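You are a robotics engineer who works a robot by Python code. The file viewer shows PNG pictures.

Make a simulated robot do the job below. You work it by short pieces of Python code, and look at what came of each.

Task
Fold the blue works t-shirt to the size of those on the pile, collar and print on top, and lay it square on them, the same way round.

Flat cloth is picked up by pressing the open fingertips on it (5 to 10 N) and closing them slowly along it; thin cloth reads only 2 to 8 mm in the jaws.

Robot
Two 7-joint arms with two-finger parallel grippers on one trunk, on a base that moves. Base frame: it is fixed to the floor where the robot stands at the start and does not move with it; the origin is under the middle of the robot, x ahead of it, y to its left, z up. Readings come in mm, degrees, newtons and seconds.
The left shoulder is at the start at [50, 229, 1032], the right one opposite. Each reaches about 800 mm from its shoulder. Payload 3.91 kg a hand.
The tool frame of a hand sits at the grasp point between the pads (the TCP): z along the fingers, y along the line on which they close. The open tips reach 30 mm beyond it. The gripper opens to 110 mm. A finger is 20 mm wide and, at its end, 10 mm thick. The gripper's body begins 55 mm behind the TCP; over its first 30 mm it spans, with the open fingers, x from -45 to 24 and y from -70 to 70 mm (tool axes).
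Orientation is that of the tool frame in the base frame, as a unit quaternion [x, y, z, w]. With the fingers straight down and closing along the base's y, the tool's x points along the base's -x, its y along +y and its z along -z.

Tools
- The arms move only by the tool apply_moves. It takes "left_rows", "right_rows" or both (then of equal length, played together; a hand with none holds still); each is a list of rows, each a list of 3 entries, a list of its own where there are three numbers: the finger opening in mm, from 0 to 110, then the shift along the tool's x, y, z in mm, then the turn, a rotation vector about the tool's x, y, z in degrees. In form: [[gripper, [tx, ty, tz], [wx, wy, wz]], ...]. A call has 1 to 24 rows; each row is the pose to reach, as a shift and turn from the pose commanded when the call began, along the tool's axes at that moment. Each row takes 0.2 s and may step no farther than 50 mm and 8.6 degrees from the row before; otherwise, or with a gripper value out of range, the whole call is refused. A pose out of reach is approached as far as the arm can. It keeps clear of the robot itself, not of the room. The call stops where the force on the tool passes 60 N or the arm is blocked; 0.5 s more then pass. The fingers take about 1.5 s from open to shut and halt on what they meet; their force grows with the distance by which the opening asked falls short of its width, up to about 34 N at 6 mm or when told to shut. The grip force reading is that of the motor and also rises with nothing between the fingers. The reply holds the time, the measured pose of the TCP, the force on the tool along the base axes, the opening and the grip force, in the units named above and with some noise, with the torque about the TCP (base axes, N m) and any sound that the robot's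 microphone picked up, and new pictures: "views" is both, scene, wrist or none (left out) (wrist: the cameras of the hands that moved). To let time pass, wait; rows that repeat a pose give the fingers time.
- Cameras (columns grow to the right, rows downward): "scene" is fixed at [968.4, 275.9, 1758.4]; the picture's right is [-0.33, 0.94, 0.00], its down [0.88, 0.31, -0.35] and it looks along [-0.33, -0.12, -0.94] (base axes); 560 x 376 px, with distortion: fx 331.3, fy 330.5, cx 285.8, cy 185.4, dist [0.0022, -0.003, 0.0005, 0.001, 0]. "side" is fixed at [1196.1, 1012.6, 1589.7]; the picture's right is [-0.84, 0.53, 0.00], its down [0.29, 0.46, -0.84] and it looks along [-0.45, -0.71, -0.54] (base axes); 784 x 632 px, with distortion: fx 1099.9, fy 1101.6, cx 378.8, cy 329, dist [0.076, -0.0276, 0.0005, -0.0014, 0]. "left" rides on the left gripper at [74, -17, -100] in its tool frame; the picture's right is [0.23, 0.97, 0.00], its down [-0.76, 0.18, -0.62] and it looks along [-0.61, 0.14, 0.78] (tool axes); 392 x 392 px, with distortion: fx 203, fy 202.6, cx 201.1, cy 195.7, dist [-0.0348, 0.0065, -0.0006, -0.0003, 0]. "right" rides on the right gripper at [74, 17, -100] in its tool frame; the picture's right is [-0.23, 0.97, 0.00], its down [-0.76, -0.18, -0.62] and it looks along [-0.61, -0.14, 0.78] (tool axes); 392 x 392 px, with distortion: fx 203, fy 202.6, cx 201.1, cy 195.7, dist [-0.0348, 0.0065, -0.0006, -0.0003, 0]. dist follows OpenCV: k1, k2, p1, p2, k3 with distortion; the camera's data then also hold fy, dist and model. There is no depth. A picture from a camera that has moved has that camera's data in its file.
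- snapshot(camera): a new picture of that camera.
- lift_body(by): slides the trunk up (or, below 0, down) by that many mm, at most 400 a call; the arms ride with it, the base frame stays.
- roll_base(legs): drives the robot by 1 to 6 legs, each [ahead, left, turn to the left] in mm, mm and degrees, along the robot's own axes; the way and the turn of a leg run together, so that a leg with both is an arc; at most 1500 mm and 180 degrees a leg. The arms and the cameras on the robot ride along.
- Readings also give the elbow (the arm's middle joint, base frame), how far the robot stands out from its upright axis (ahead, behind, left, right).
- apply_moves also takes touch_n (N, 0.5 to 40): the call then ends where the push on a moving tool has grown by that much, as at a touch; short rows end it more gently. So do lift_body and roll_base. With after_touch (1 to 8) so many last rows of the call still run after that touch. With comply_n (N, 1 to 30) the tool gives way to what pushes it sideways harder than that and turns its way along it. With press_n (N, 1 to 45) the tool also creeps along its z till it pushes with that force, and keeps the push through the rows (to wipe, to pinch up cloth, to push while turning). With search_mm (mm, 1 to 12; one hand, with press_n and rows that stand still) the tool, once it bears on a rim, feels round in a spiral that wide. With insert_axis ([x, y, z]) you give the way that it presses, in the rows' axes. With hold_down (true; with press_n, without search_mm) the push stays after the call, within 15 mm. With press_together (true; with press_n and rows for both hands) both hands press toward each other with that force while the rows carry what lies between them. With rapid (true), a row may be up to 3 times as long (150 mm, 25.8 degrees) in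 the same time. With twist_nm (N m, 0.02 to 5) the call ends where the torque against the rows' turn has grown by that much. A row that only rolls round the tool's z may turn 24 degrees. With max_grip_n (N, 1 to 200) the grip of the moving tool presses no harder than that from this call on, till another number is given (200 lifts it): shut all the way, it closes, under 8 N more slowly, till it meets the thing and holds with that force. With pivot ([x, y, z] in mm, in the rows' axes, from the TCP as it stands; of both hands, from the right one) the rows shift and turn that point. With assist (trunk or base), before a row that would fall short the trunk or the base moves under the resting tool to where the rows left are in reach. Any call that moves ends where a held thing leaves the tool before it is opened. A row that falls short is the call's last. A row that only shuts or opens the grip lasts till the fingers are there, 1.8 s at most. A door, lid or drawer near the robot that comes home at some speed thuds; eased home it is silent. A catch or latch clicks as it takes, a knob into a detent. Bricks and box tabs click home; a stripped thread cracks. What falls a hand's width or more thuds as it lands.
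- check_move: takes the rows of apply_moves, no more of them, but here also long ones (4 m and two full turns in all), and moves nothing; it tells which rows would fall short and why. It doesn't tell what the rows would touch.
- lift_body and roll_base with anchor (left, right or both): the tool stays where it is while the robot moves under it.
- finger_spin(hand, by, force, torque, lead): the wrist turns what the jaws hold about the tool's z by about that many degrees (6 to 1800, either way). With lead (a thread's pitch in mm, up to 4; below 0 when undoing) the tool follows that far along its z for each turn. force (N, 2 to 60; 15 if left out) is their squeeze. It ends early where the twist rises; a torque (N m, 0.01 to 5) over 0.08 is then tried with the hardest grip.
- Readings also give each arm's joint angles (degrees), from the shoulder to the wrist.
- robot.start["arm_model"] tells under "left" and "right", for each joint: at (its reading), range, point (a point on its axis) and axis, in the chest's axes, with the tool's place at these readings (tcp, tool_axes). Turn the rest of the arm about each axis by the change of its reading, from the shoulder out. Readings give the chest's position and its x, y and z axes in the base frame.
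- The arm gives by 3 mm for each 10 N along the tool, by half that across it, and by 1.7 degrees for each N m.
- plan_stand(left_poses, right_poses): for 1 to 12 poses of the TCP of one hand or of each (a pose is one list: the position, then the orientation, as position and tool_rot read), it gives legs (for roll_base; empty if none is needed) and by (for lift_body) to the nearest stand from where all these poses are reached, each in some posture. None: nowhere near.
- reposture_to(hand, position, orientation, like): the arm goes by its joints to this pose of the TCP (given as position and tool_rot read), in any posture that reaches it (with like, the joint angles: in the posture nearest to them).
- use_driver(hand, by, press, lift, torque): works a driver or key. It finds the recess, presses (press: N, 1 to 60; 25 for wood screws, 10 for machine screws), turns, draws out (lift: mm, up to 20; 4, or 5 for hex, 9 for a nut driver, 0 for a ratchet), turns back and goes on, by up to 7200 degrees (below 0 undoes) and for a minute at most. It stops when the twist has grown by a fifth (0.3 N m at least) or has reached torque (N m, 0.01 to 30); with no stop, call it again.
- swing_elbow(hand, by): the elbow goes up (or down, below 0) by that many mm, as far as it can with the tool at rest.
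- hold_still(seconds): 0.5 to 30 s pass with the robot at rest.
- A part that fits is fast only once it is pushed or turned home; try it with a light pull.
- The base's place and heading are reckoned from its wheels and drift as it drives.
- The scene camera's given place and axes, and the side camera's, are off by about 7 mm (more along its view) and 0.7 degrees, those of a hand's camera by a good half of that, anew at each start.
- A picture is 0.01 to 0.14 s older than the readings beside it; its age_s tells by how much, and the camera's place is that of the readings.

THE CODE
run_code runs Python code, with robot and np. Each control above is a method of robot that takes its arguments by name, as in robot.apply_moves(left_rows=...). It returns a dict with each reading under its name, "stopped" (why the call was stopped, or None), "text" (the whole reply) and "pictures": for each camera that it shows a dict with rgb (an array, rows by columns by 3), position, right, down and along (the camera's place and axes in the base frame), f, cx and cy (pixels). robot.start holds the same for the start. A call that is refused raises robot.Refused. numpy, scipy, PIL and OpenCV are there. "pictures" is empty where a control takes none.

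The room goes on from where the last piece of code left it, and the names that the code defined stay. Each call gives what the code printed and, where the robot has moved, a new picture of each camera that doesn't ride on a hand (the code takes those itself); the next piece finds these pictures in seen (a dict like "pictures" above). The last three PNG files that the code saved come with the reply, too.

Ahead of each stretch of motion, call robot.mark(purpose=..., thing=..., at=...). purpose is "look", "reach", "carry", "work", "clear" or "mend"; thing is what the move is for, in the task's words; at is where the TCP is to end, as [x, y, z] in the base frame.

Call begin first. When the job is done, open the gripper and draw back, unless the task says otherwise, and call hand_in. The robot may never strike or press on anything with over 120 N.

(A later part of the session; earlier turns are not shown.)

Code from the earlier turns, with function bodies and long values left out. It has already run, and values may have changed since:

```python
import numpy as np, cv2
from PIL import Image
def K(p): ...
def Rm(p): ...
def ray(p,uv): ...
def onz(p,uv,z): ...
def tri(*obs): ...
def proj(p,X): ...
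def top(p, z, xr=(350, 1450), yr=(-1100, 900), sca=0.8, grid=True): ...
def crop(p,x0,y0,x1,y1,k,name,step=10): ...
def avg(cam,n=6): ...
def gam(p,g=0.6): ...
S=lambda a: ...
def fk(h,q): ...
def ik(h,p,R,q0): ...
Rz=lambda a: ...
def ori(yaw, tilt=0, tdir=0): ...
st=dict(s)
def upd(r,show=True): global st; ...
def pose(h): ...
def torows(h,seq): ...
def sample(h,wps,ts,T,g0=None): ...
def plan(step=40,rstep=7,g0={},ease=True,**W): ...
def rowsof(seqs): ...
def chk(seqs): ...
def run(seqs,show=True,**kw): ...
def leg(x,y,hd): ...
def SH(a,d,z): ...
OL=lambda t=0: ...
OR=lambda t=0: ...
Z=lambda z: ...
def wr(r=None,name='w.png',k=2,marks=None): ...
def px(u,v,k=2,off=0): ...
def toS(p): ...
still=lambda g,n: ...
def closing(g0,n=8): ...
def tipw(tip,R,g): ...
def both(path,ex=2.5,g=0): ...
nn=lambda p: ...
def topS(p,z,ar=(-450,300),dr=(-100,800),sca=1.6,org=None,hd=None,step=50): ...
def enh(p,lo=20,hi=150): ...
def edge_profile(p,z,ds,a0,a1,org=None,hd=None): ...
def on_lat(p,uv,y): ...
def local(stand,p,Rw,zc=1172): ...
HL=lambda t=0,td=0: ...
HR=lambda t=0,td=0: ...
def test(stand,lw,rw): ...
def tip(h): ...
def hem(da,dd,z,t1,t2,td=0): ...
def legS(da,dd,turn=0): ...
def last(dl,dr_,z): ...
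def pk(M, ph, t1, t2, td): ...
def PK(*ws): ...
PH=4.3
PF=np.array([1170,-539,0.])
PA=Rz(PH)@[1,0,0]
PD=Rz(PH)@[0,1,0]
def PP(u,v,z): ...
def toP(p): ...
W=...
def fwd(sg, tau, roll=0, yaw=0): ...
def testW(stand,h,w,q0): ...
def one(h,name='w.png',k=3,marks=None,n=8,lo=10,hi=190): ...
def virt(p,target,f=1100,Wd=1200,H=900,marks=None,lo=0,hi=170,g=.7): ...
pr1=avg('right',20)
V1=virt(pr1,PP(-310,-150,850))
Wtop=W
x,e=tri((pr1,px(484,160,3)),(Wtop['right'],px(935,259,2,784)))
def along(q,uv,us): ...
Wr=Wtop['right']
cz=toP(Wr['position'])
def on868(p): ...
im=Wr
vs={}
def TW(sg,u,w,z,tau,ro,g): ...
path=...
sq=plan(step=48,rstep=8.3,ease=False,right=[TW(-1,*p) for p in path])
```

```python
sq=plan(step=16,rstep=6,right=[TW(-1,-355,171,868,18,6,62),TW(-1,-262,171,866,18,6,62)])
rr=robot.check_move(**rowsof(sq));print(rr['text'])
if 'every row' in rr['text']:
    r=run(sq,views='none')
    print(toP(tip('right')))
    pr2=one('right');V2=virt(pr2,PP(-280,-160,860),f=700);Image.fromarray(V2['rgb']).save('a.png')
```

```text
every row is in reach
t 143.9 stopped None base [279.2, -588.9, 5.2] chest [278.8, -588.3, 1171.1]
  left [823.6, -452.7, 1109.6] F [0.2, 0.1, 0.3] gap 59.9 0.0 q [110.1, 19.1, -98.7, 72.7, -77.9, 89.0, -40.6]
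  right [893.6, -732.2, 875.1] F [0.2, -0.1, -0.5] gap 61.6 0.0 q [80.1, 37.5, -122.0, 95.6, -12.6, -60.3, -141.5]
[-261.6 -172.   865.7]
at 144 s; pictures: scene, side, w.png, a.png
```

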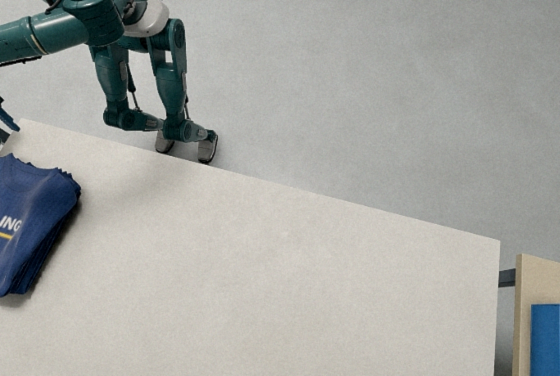

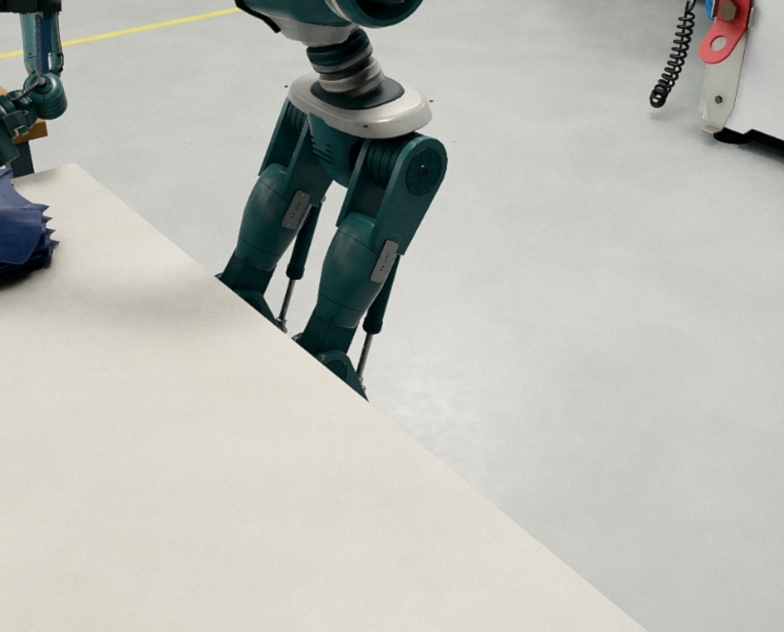

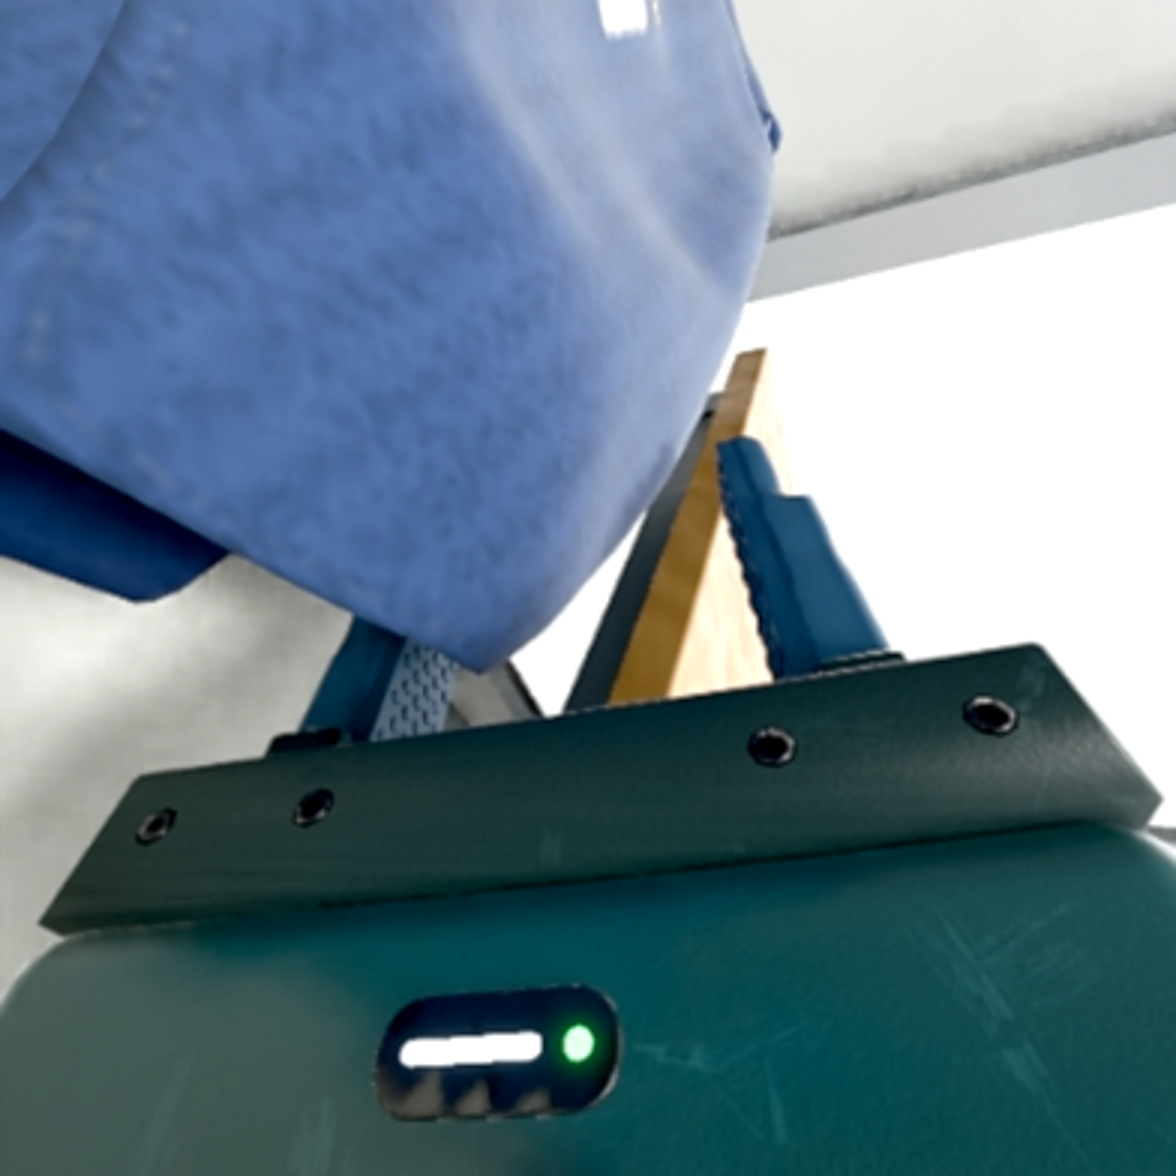

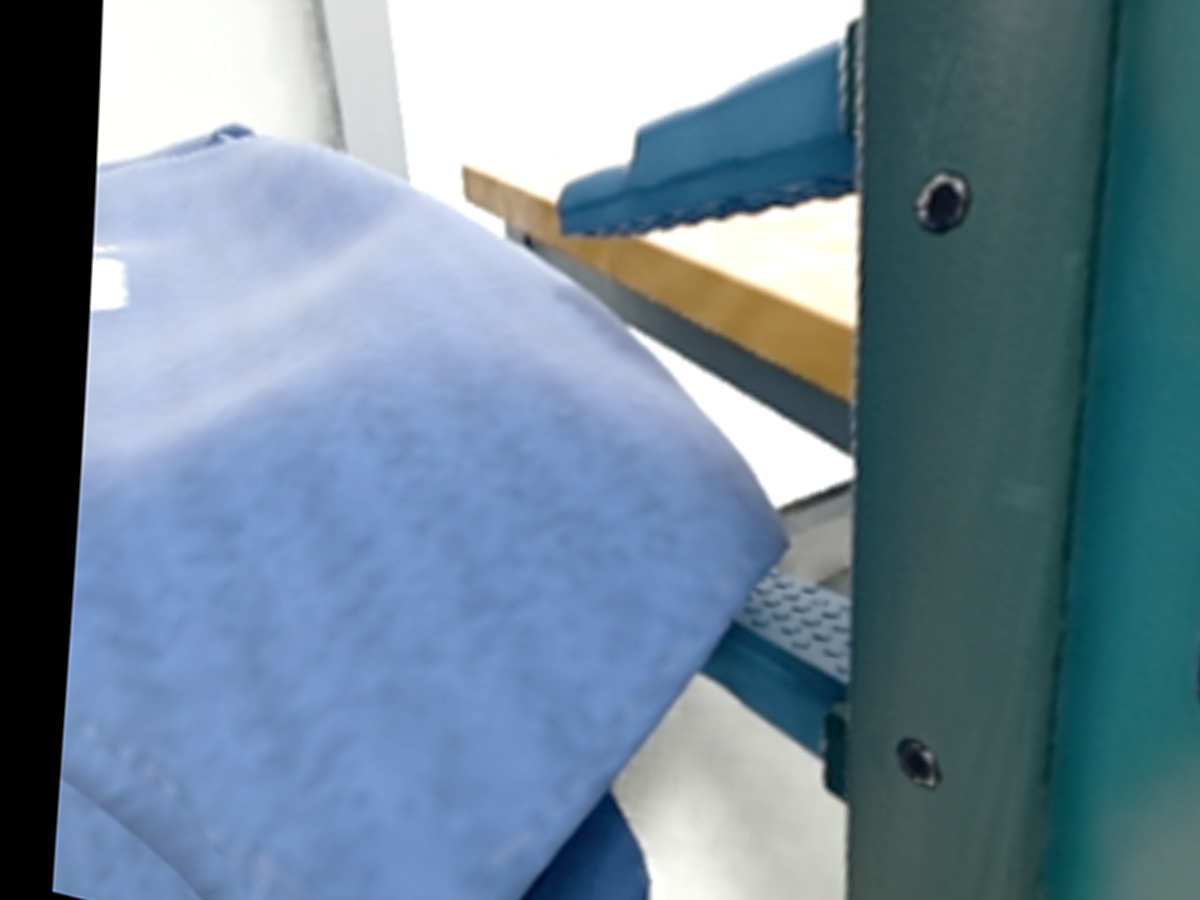

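```python
sq={'right':[TW(-1,-262,171-i,866+i,18,6,g) for i,g in enumerate([48,34,20,8,0])]}
sq['right']+=[sq['right'][-1]]*2
r=run(sq,views='none')
pr2=one('right');V2=virt(pr2,PP(-280,-160,860),f=700);Image.fromarray(V2['rgb']).save('a.png')
```

```text
t 145.5 stopped None base [279.2, -588.8, 5.2] chest [278.7, -588.3, 1171.1]
  left [823.6, -452.7, 1109.6] F [0.2, 0.0, 0.2] gap 59.9 0.1 q [110.1, 19.1, -98.7, 72.7, -77.9, 89.0, -40.6]
  right [892.3, -726.9, 879.8] F [0.9, -0.1, -0.3] gap 4.9 33.6 q [80.6, 37.1, -121.8, 96.4, -11.7, -61.2, -142.5]
at 146 s; pictures: scene, side, w.png, a.png
```

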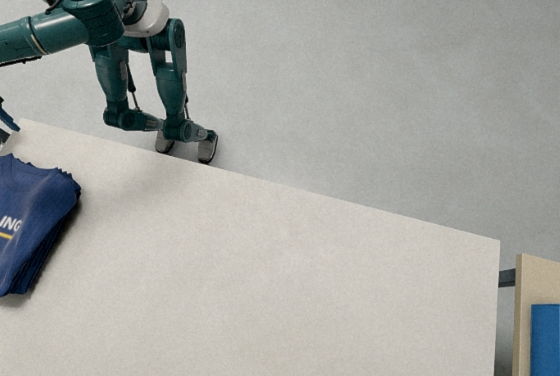

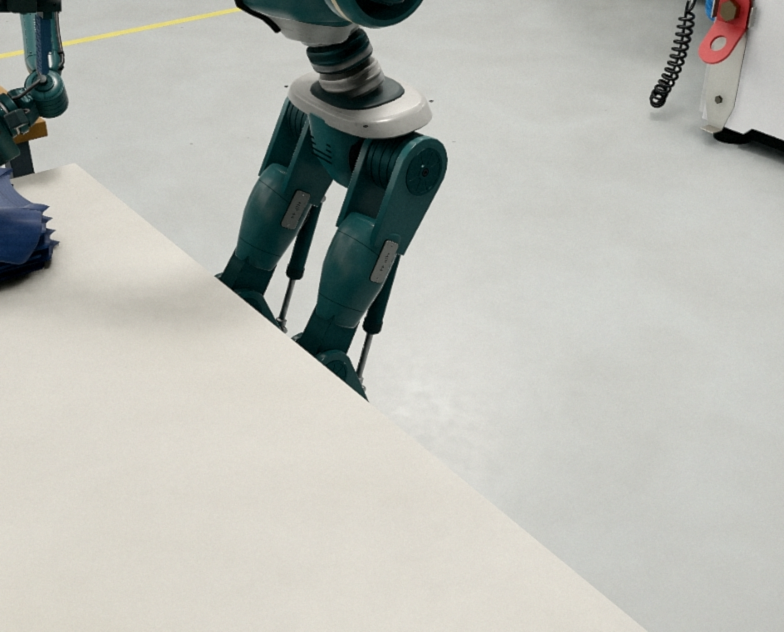

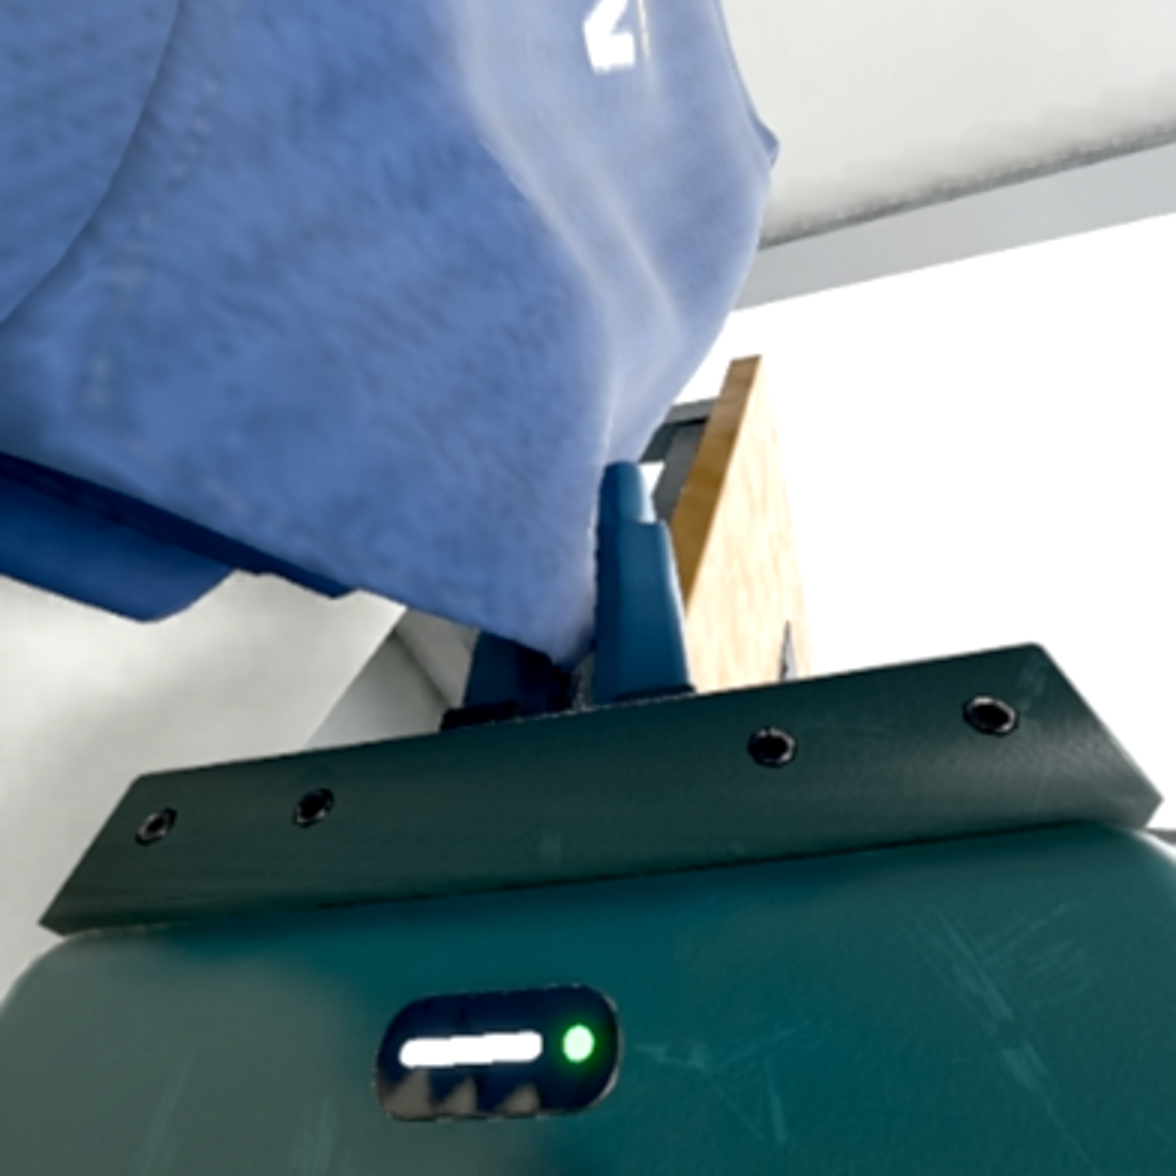

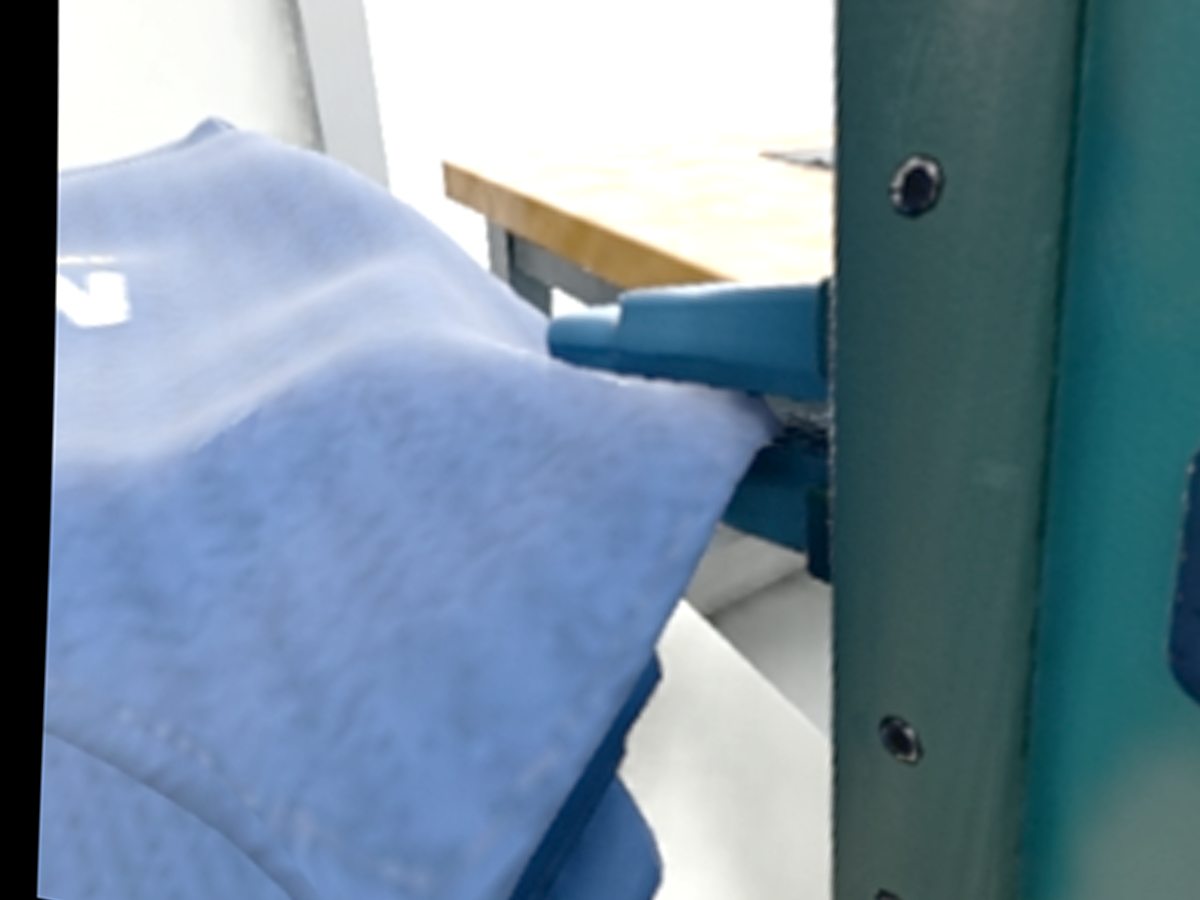

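```python
path=[(-261,160,893,19,35,0),(-257,138,922,21,90,0),(-255,108,925,23,140,0),(-256,100,912,24,165,0)]
sq=plan(step=20,rstep=7.5,right=[TW(-1,*p) for p in path]);print(len(sq['right']))
rr=robot.check_move(**rowsof({'right':sq['right'][:24]}));print(rr['text'])
if 'every row' in rr['text']:
    r=run(sq,views='none')
    print(toP(tip('right')))
    pr2=one('right');V2=virt(pr2,PP(-220,-130,880),f=700);Image.fromarray(V2['rgb']).save('a.png');print(toP(pr2['position']))
```

```text
23
every row is in reach
t 150.6 stopped None base [279.2, -588.8, 5.2] chest [278.8, -588.4, 1171.1]
  left [823.6, -452.8, 1109.6] F [0.1, 0.1, 0.5] gap 59.9 0.0 q [110.1, 19.1, -98.7, 72.7, -77.9, 89.0, -40.6]
  right [895.1, -660.8, 923.8] F [0.5, 0.0, -0.3] gap 4.7 33.8 q [49.1, 31.0, -67.7, 97.5, -5.8, -63.8, -31.0]
[-255.8 -100.9  911.7]
[-374.3 -176.6  966.4]
at 152 s; pictures: scene, side, w.png, a.png
```

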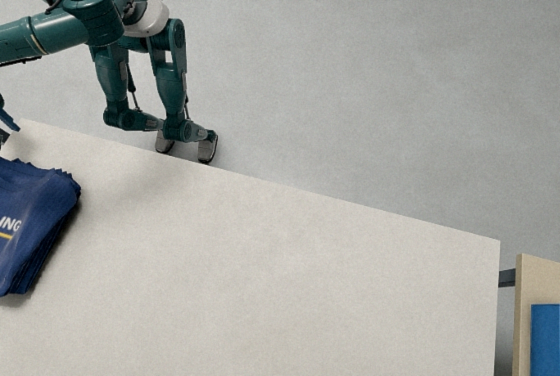

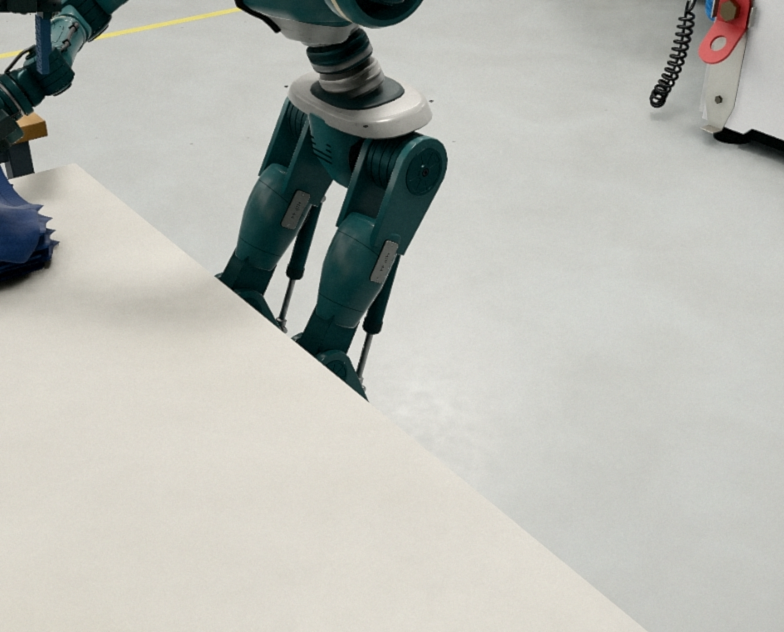

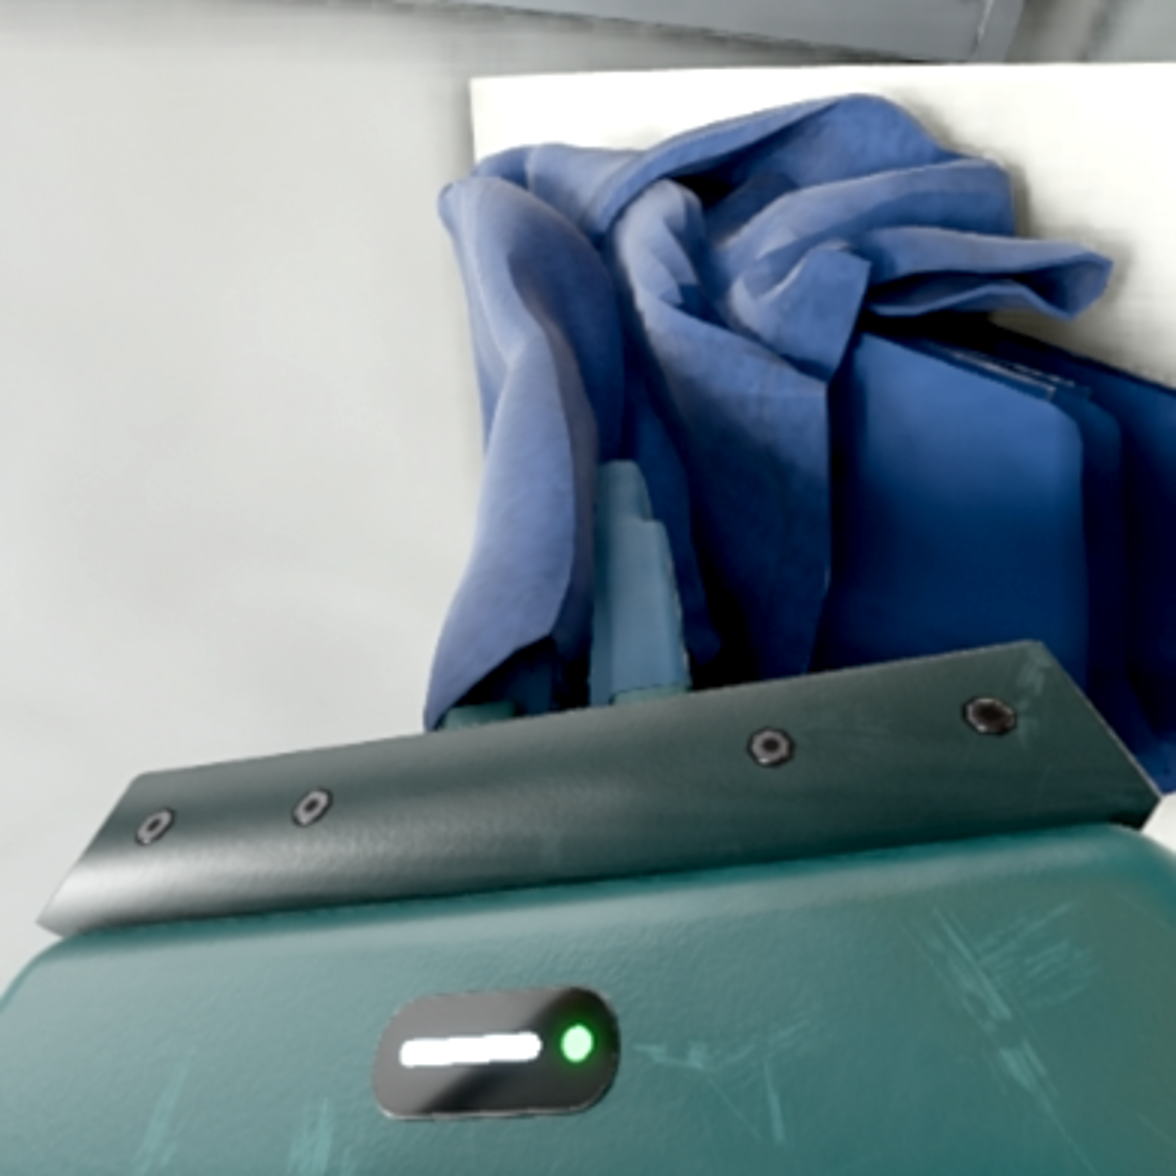

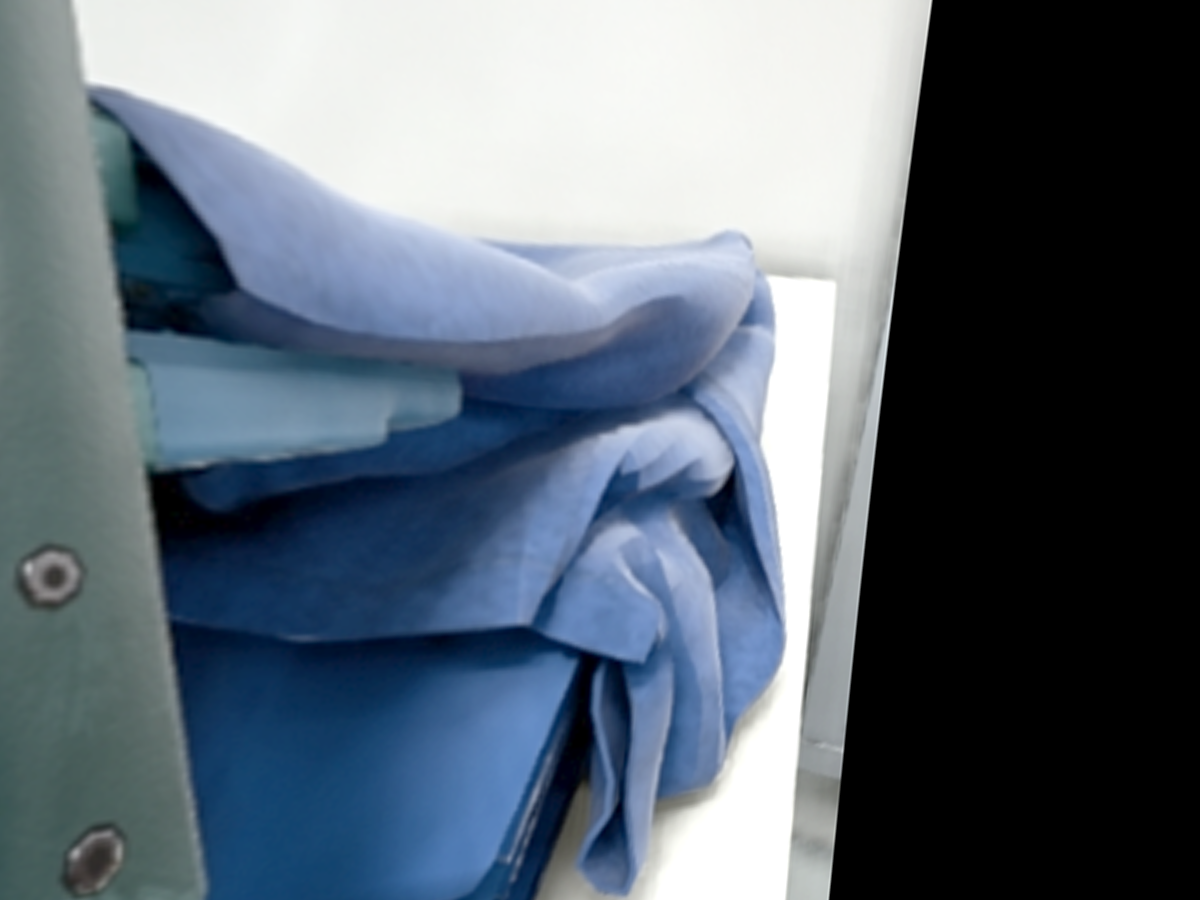

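```python
pr3=avg('right',20);V3=virt(pr3,PP(-235,-135,860),f=800,g=.6);
def planez(q,uv,z): return toP(onz(q,uv,z)).round()
Image.fromarray(V3['rgb']).save('a.png')
for n_,uv in[('corner tip',(610,890)),('2nd loop',(720,775)),('3rd',(785,640)),('flap corner',(648,660)),('hem edge',(530,627)),('hem edge2',(300,642)),('pile corner',(490,868)),('pile edge',(580,657)),('roll',(730,470))]:
    print(n_,[planez(V2,uv,z) for z in(820,840,855,870,885)])
print(tri((V1,(585,565)),(V2,(610,890)))[1],toP(tri((V1,(585,565)),(V2,(610,890)))[0]))
print(tri((V1,(547,505)),(V2,(490,868)))[1],toP(tri((V1,(547,505)),(V2,(490,868)))[0]))
sc1=avg('scene',12);crop(enh(sc1,5,130),0,150,100,305,7,'b.png')
```

```text
corner tip [array([-294., -154.,  820.]), array([-305., -157.,  840.]), array([-313., -160.,  855.]), array([-321., -162.,  870.]), array([-330., -164.,  885.])]
2nd loop [array([-261., -172.,  820.]), array([-276., -173.,  840.]), array([-288., -173.,  855.]), array([-300., -174.,  870.]), array([-311., -174.,  885.])]
3rd [array([-210., -184.,  820.]), array([-233., -183.,  840.]), array([-249., -182.,  855.]), array([-266., -181.,  870.]), array([-283., -181.,  885.])]
flap corner [array([-230., -147.,  820.]), array([-249., -151.,  840.]), array([-264., -154.,  855.]), array([-279., -157.,  870.]), array([-294., -160.,  885.])]
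hem edge [array([-227., -110.,  820.]), array([-247., -119.,  840.]), array([-262., -126.,  855.]), array([-277., -133.,  870.]), array([-292., -140.,  885.])]
hem edge2 [array([-252.,  -48.,  820.]), array([-269.,  -66.,  840.]), array([-281.,  -79.,  855.]), array([-294.,  -92.,  870.]), array([-306., -105.,  885.])]
pile corner [array([-297., -129.,  820.]), array([-307., -136.,  840.]), array([-315., -141.,  855.]), array([-323., -145.,  870.]), array([-331., -150.,  885.])]
pile edge [array([-234., -128.,  820.]), array([-253., -135.,  840.]), array([-268., -140.,  855.]), array([-282., -145.,  870.]), array([-296., -150.,  885.])]
roll [array([-114., -155.,  820.]), array([-150., -158.,  840.]), array([-176., -160.,  855.]), array([-203., -162.,  870.]), array([-230., -165.,  885.])]
[np.float64(1.0456240365582175), np.float64(1.0456240365581253)] [-282.1 -151.9  797.1]
[np.float64(2.1690740964168667), np.float64(2.169074096417008)] [-308.2 -137.   838.4]
at 152 s; pictures: a.png, b.png
```

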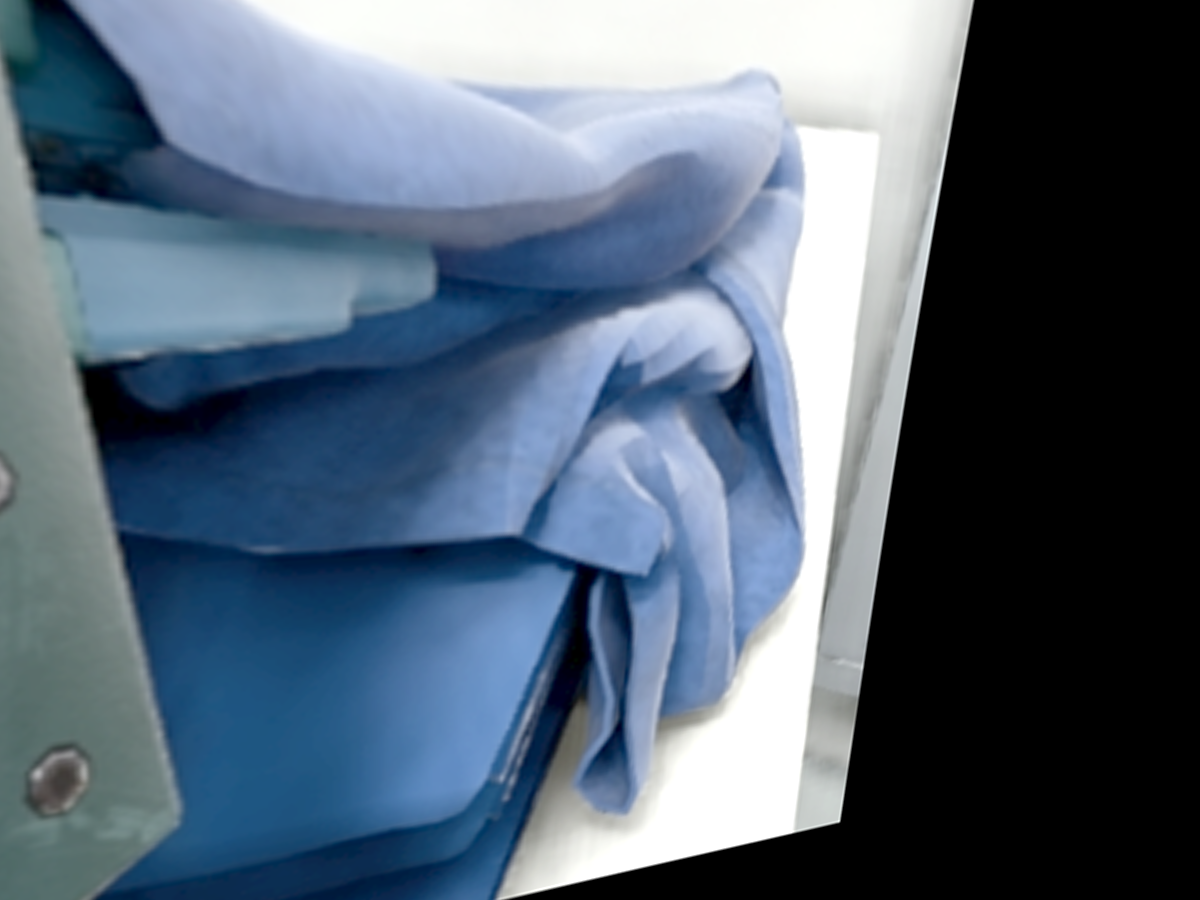

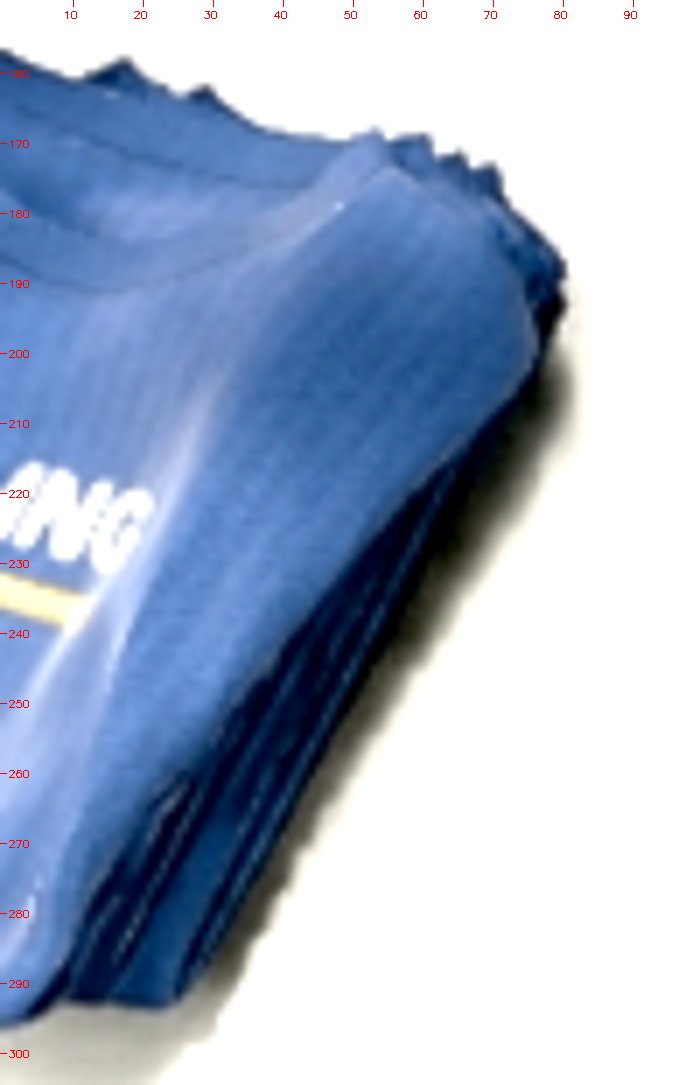

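```python
robot.mark(purpose='mend',thing='t-shirt, left shoulder, to take it back to the table and refold it',at=[float(v) for v in PP(-310,112,885)])
OLP=lambda t=0:ori(PH+90,t,PH)
sq=plan(step=35,g0={'left':60},left=[tipw(PP(-310,112,915),OLP(),46)])
rr=robot.check_move(**rowsof(sq));print(rr['text'])
if 'every row' in rr['text']:
    r=run(sq,views='none')
    pl1=one('left',marks=[PP(-310,112,860),PP(-333,112,860),PP(-287,112,860)])
    Image.fromarray(topS(gam(pl1,.8),860,ar=(-400,-150),dr=(20,220),sca=4,org=PF,hd=PH,step=20)).save('a.png')
```

```text
every row is in reach
t 153.8 stopped None base [279.2, -588.8, 5.2] chest [278.8, -588.4, 1171.1]
  left [852.2, -449.8, 944.7] F [0.2, 0.0, 0.5] gap 47.2 0.1 q [92.5, 12.5, -103.1, 57.4, -81.0, 80.8, -47.1]
  right [895.1, -660.6, 923.9] F [0.7, 0.0, -0.5] gap 4.7 34.0 q [49.2, 31.0, -67.8, 97.5, -5.8, -63.8, -31.1]
at 154 s; pictures: scene, side, w.png, a.png
```

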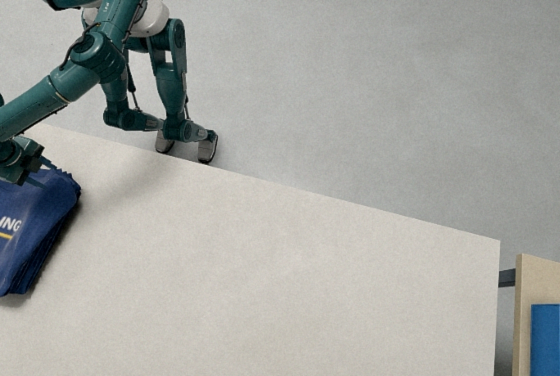

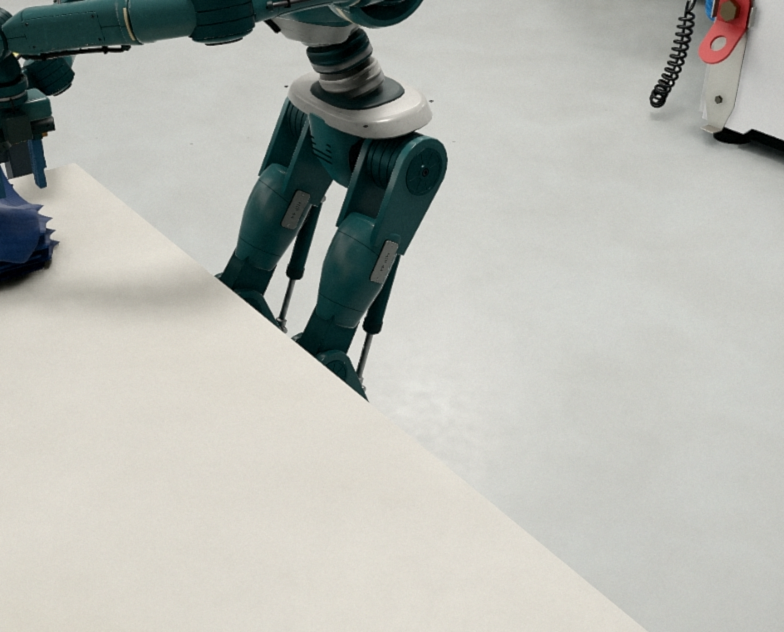

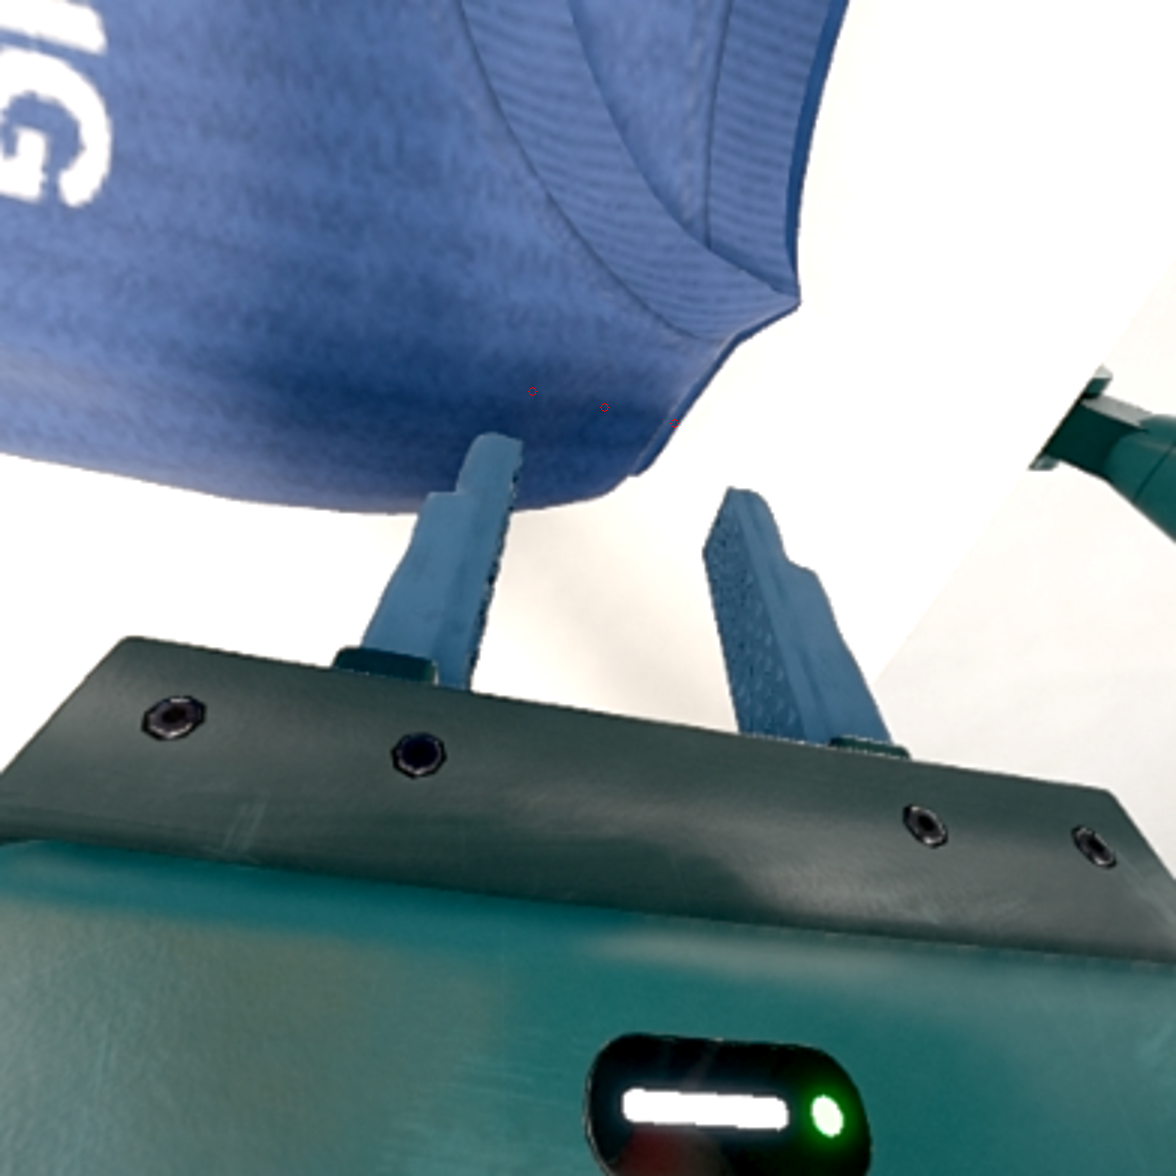

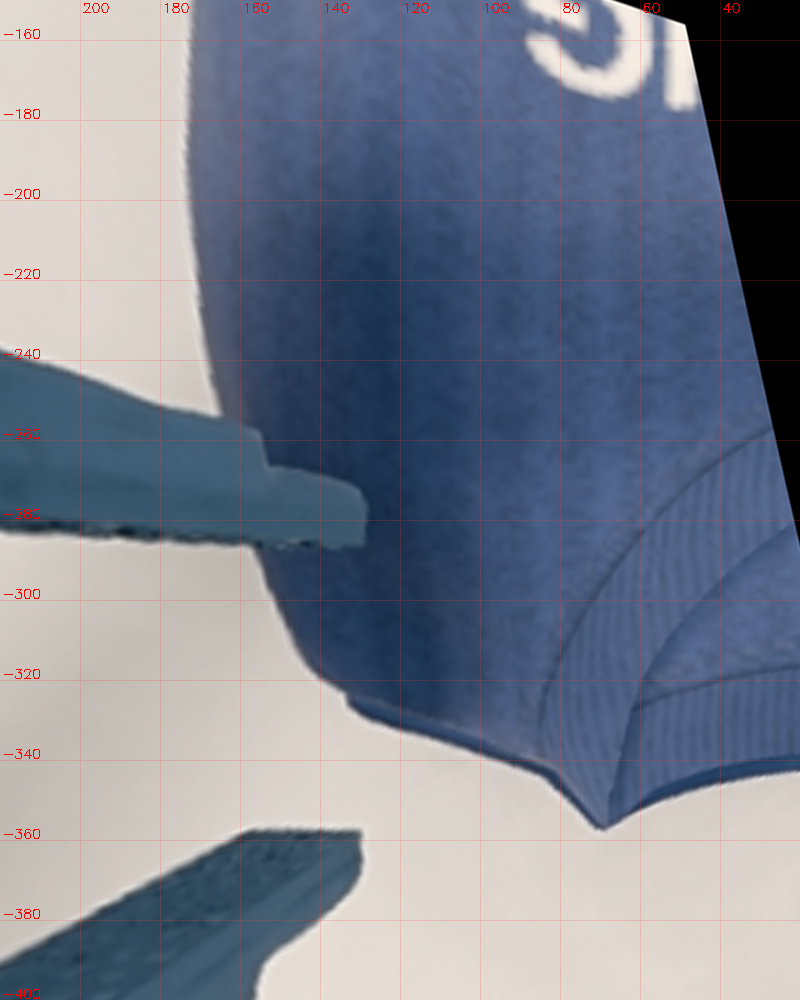

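```python
sc=avg('scene',6);sd=avg('side',6)
Image.fromarray(gam(sc,.7)['rgb']).resize((1120,752),Image.BICUBIC).save('a.png')
Image.fromarray(gam(sd,.7)['rgb']).save('b.png')
o=wr()
print(st['text'])
```

```text
clock: 153.8
left_position: [852.2, -449.8, 944.7]
left_tool_rot: [0.733, -0.681, 0.0, 0.001]
left_ft_force: [0.2, 0.0, 0.5]
left_torque: [0.01, 0.02, 0.01]
left_finger_gap: 47.2
left_finger_force: 0.1
left_joint angles: [92.5, 12.5, -103.1, 57.4, -81.0, 80.8, -47.1]
left_elbow: [608.9, -280.0, 1179.9]
right_position: [895.1, -660.6, 923.9]
right_tool_rot: [0.683, -0.484, 0.422, -0.348]
right_ft_force: [0.7, 0.0, -0.5]
right_torque: [-0.08, 0.0, 0.06]
right_finger_gap: 4.7
right_finger_force: 34.0
right_joint angles: [49.2, 31.0, -67.8, 97.5, -5.8, -63.8, -31.1]
right_elbow: [574.9, -936.0, 997.0]
left joints allow a turn about the tool's z of: [120.0, -220.0]
trunk travel left (down, up): [-392.0, 111.0]
robot x, y, heading: [279.2, -588.8, 5.2]
stands out: [640.0, 300.0, 350.0, 440.0]
chest position: [278.8, -588.4, 1171.1]
chest axes: [[0.9958, 0.0914, -0.0001], [-0.0914, 0.9958, 0.0001], [0.0001, -0.0001, 1.0]]
at 154 s; pictures: a.png, b.png, w.png
```

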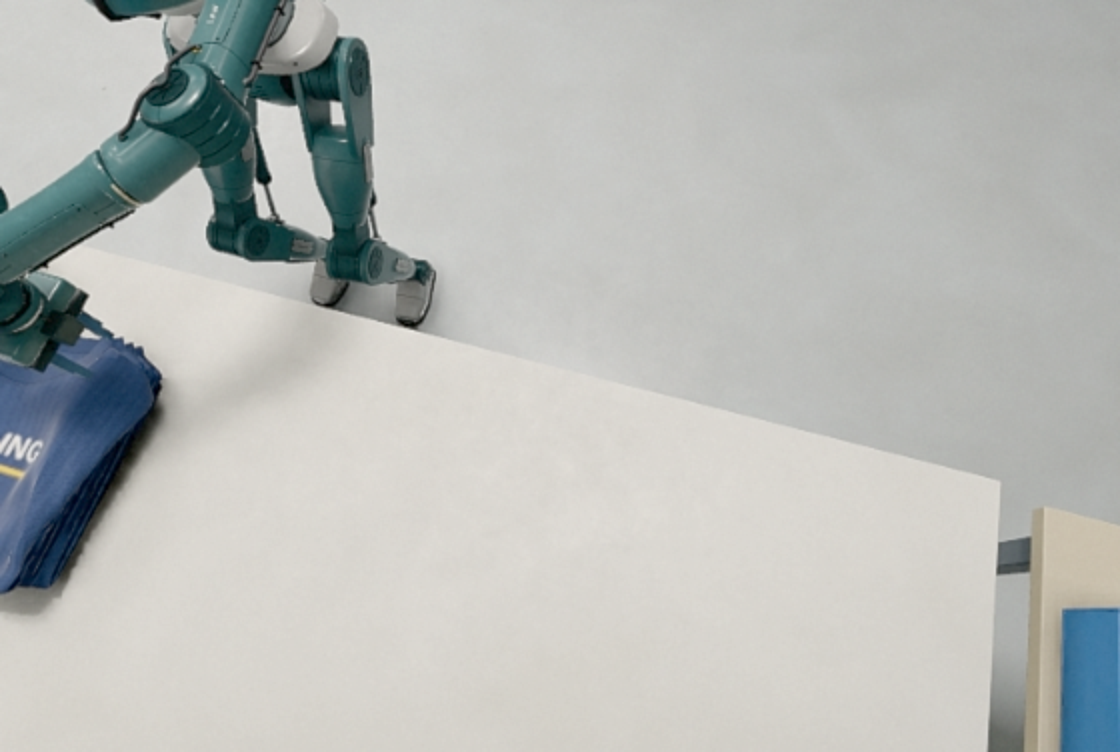

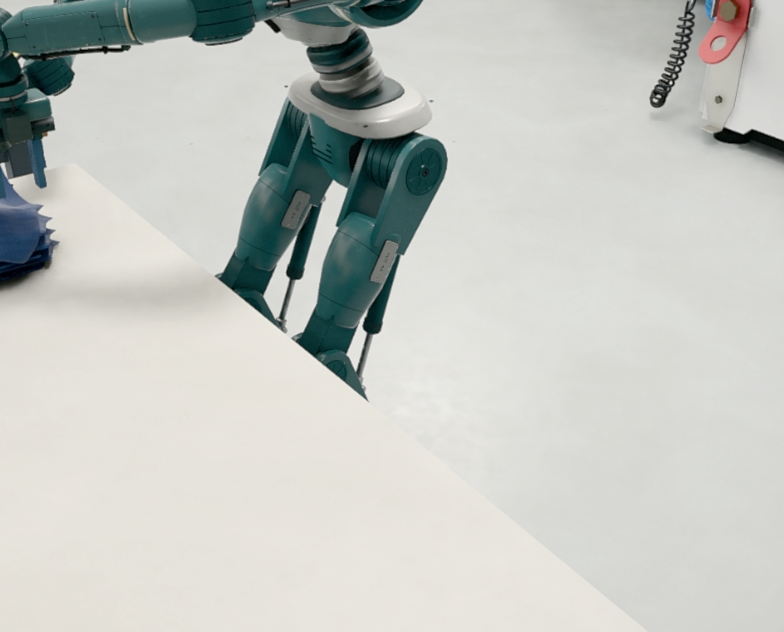

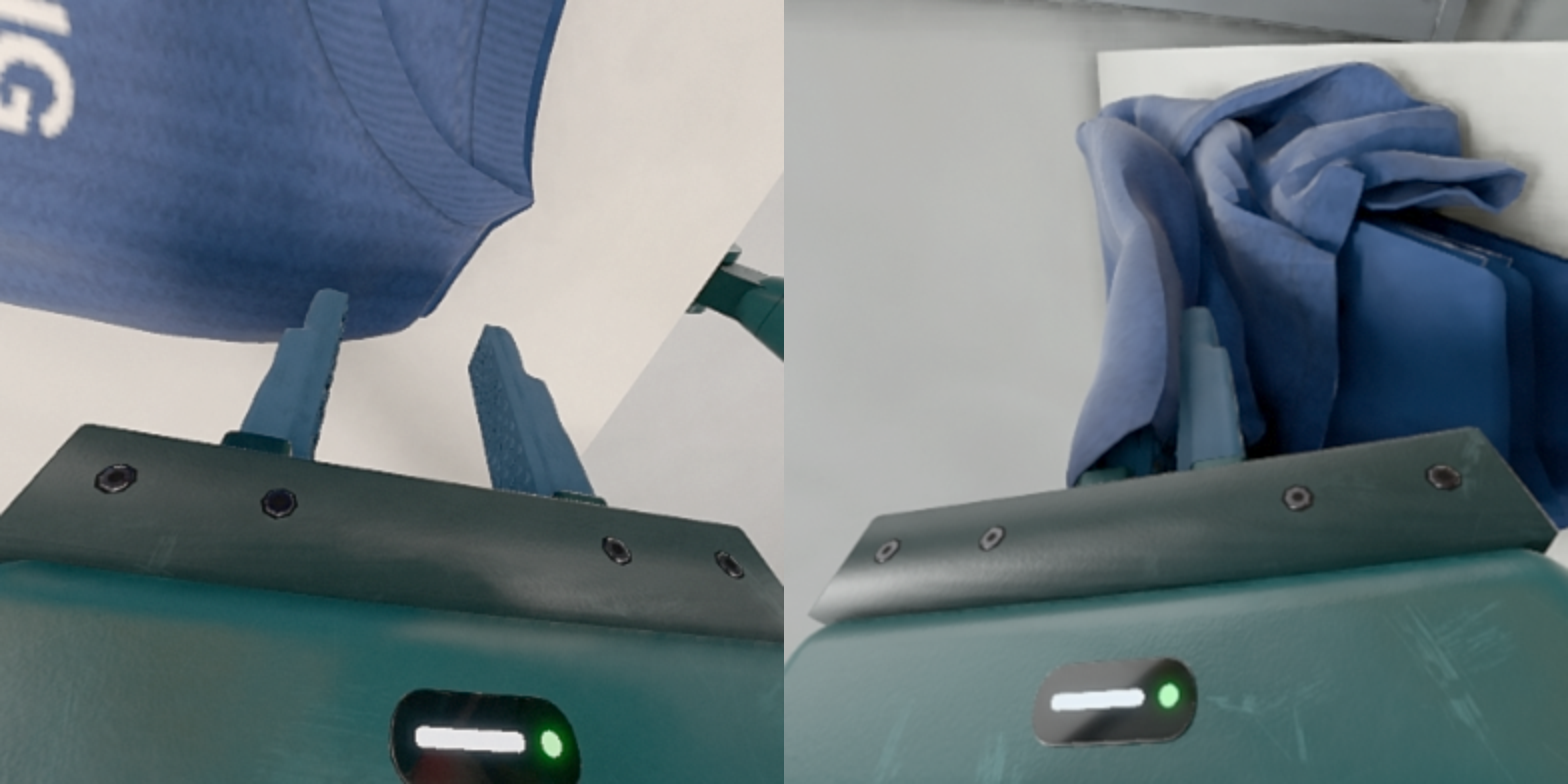

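```python
tg=PP(-312,112,874)
robot.mark(purpose='mend',thing='left shoulder of the blue works t-shirt',at=[float(v) for v in PP(-312,112,886)])
sq=plan(step=25,left=[tipw(tg,OLP(),46)],g0={'left':46})
chk(sq)
r=run(sq,views='none')
r=upd(robot.apply_moves(left_rows=still(46,7),press_n=6,views='none'))
print(toP(tip('left')))
p=one('left')
```

```text
2 rows: every row is in reach
t 155.2 stopped None base [279.2, -588.8, 5.2] chest [278.8, -588.3, 1171.1]
  left [851.6, -450.8, 904.7] F [-0.2, 0.1, 0.5] gap 47.2 0.0 q [88.6, 11.6, -104.3, 55.9, -82.9, 77.2, -47.4]
  right [895.0, -660.6, 923.8] F [0.7, 0.0, -0.4] gap 4.7 34.0 q [49.2, 31.0, -67.8, 97.5, -5.8, -63.8, -31.1]
t 156.8 stopped None base [279.2, -588.8, 5.2] chest [278.5, -588.4, 1171.1]
  left [852.5, -451.1, 896.2] F [0.3, 0.2, 3.7] gap 47.2 0.2 q [87.7, 11.2, -104.5, 55.1, -83.3, 76.3, -47.7]
  right [894.8, -660.6, 924.0] F [0.8, 0.0, -0.3] gap 4.7 33.6 q [49.2, 31.0, -67.8, 97.5, -5.8, -63.8, -31.1]
[-309.9  111.5  866.2]
at 157 s; pictures: scene, side, w.png
```

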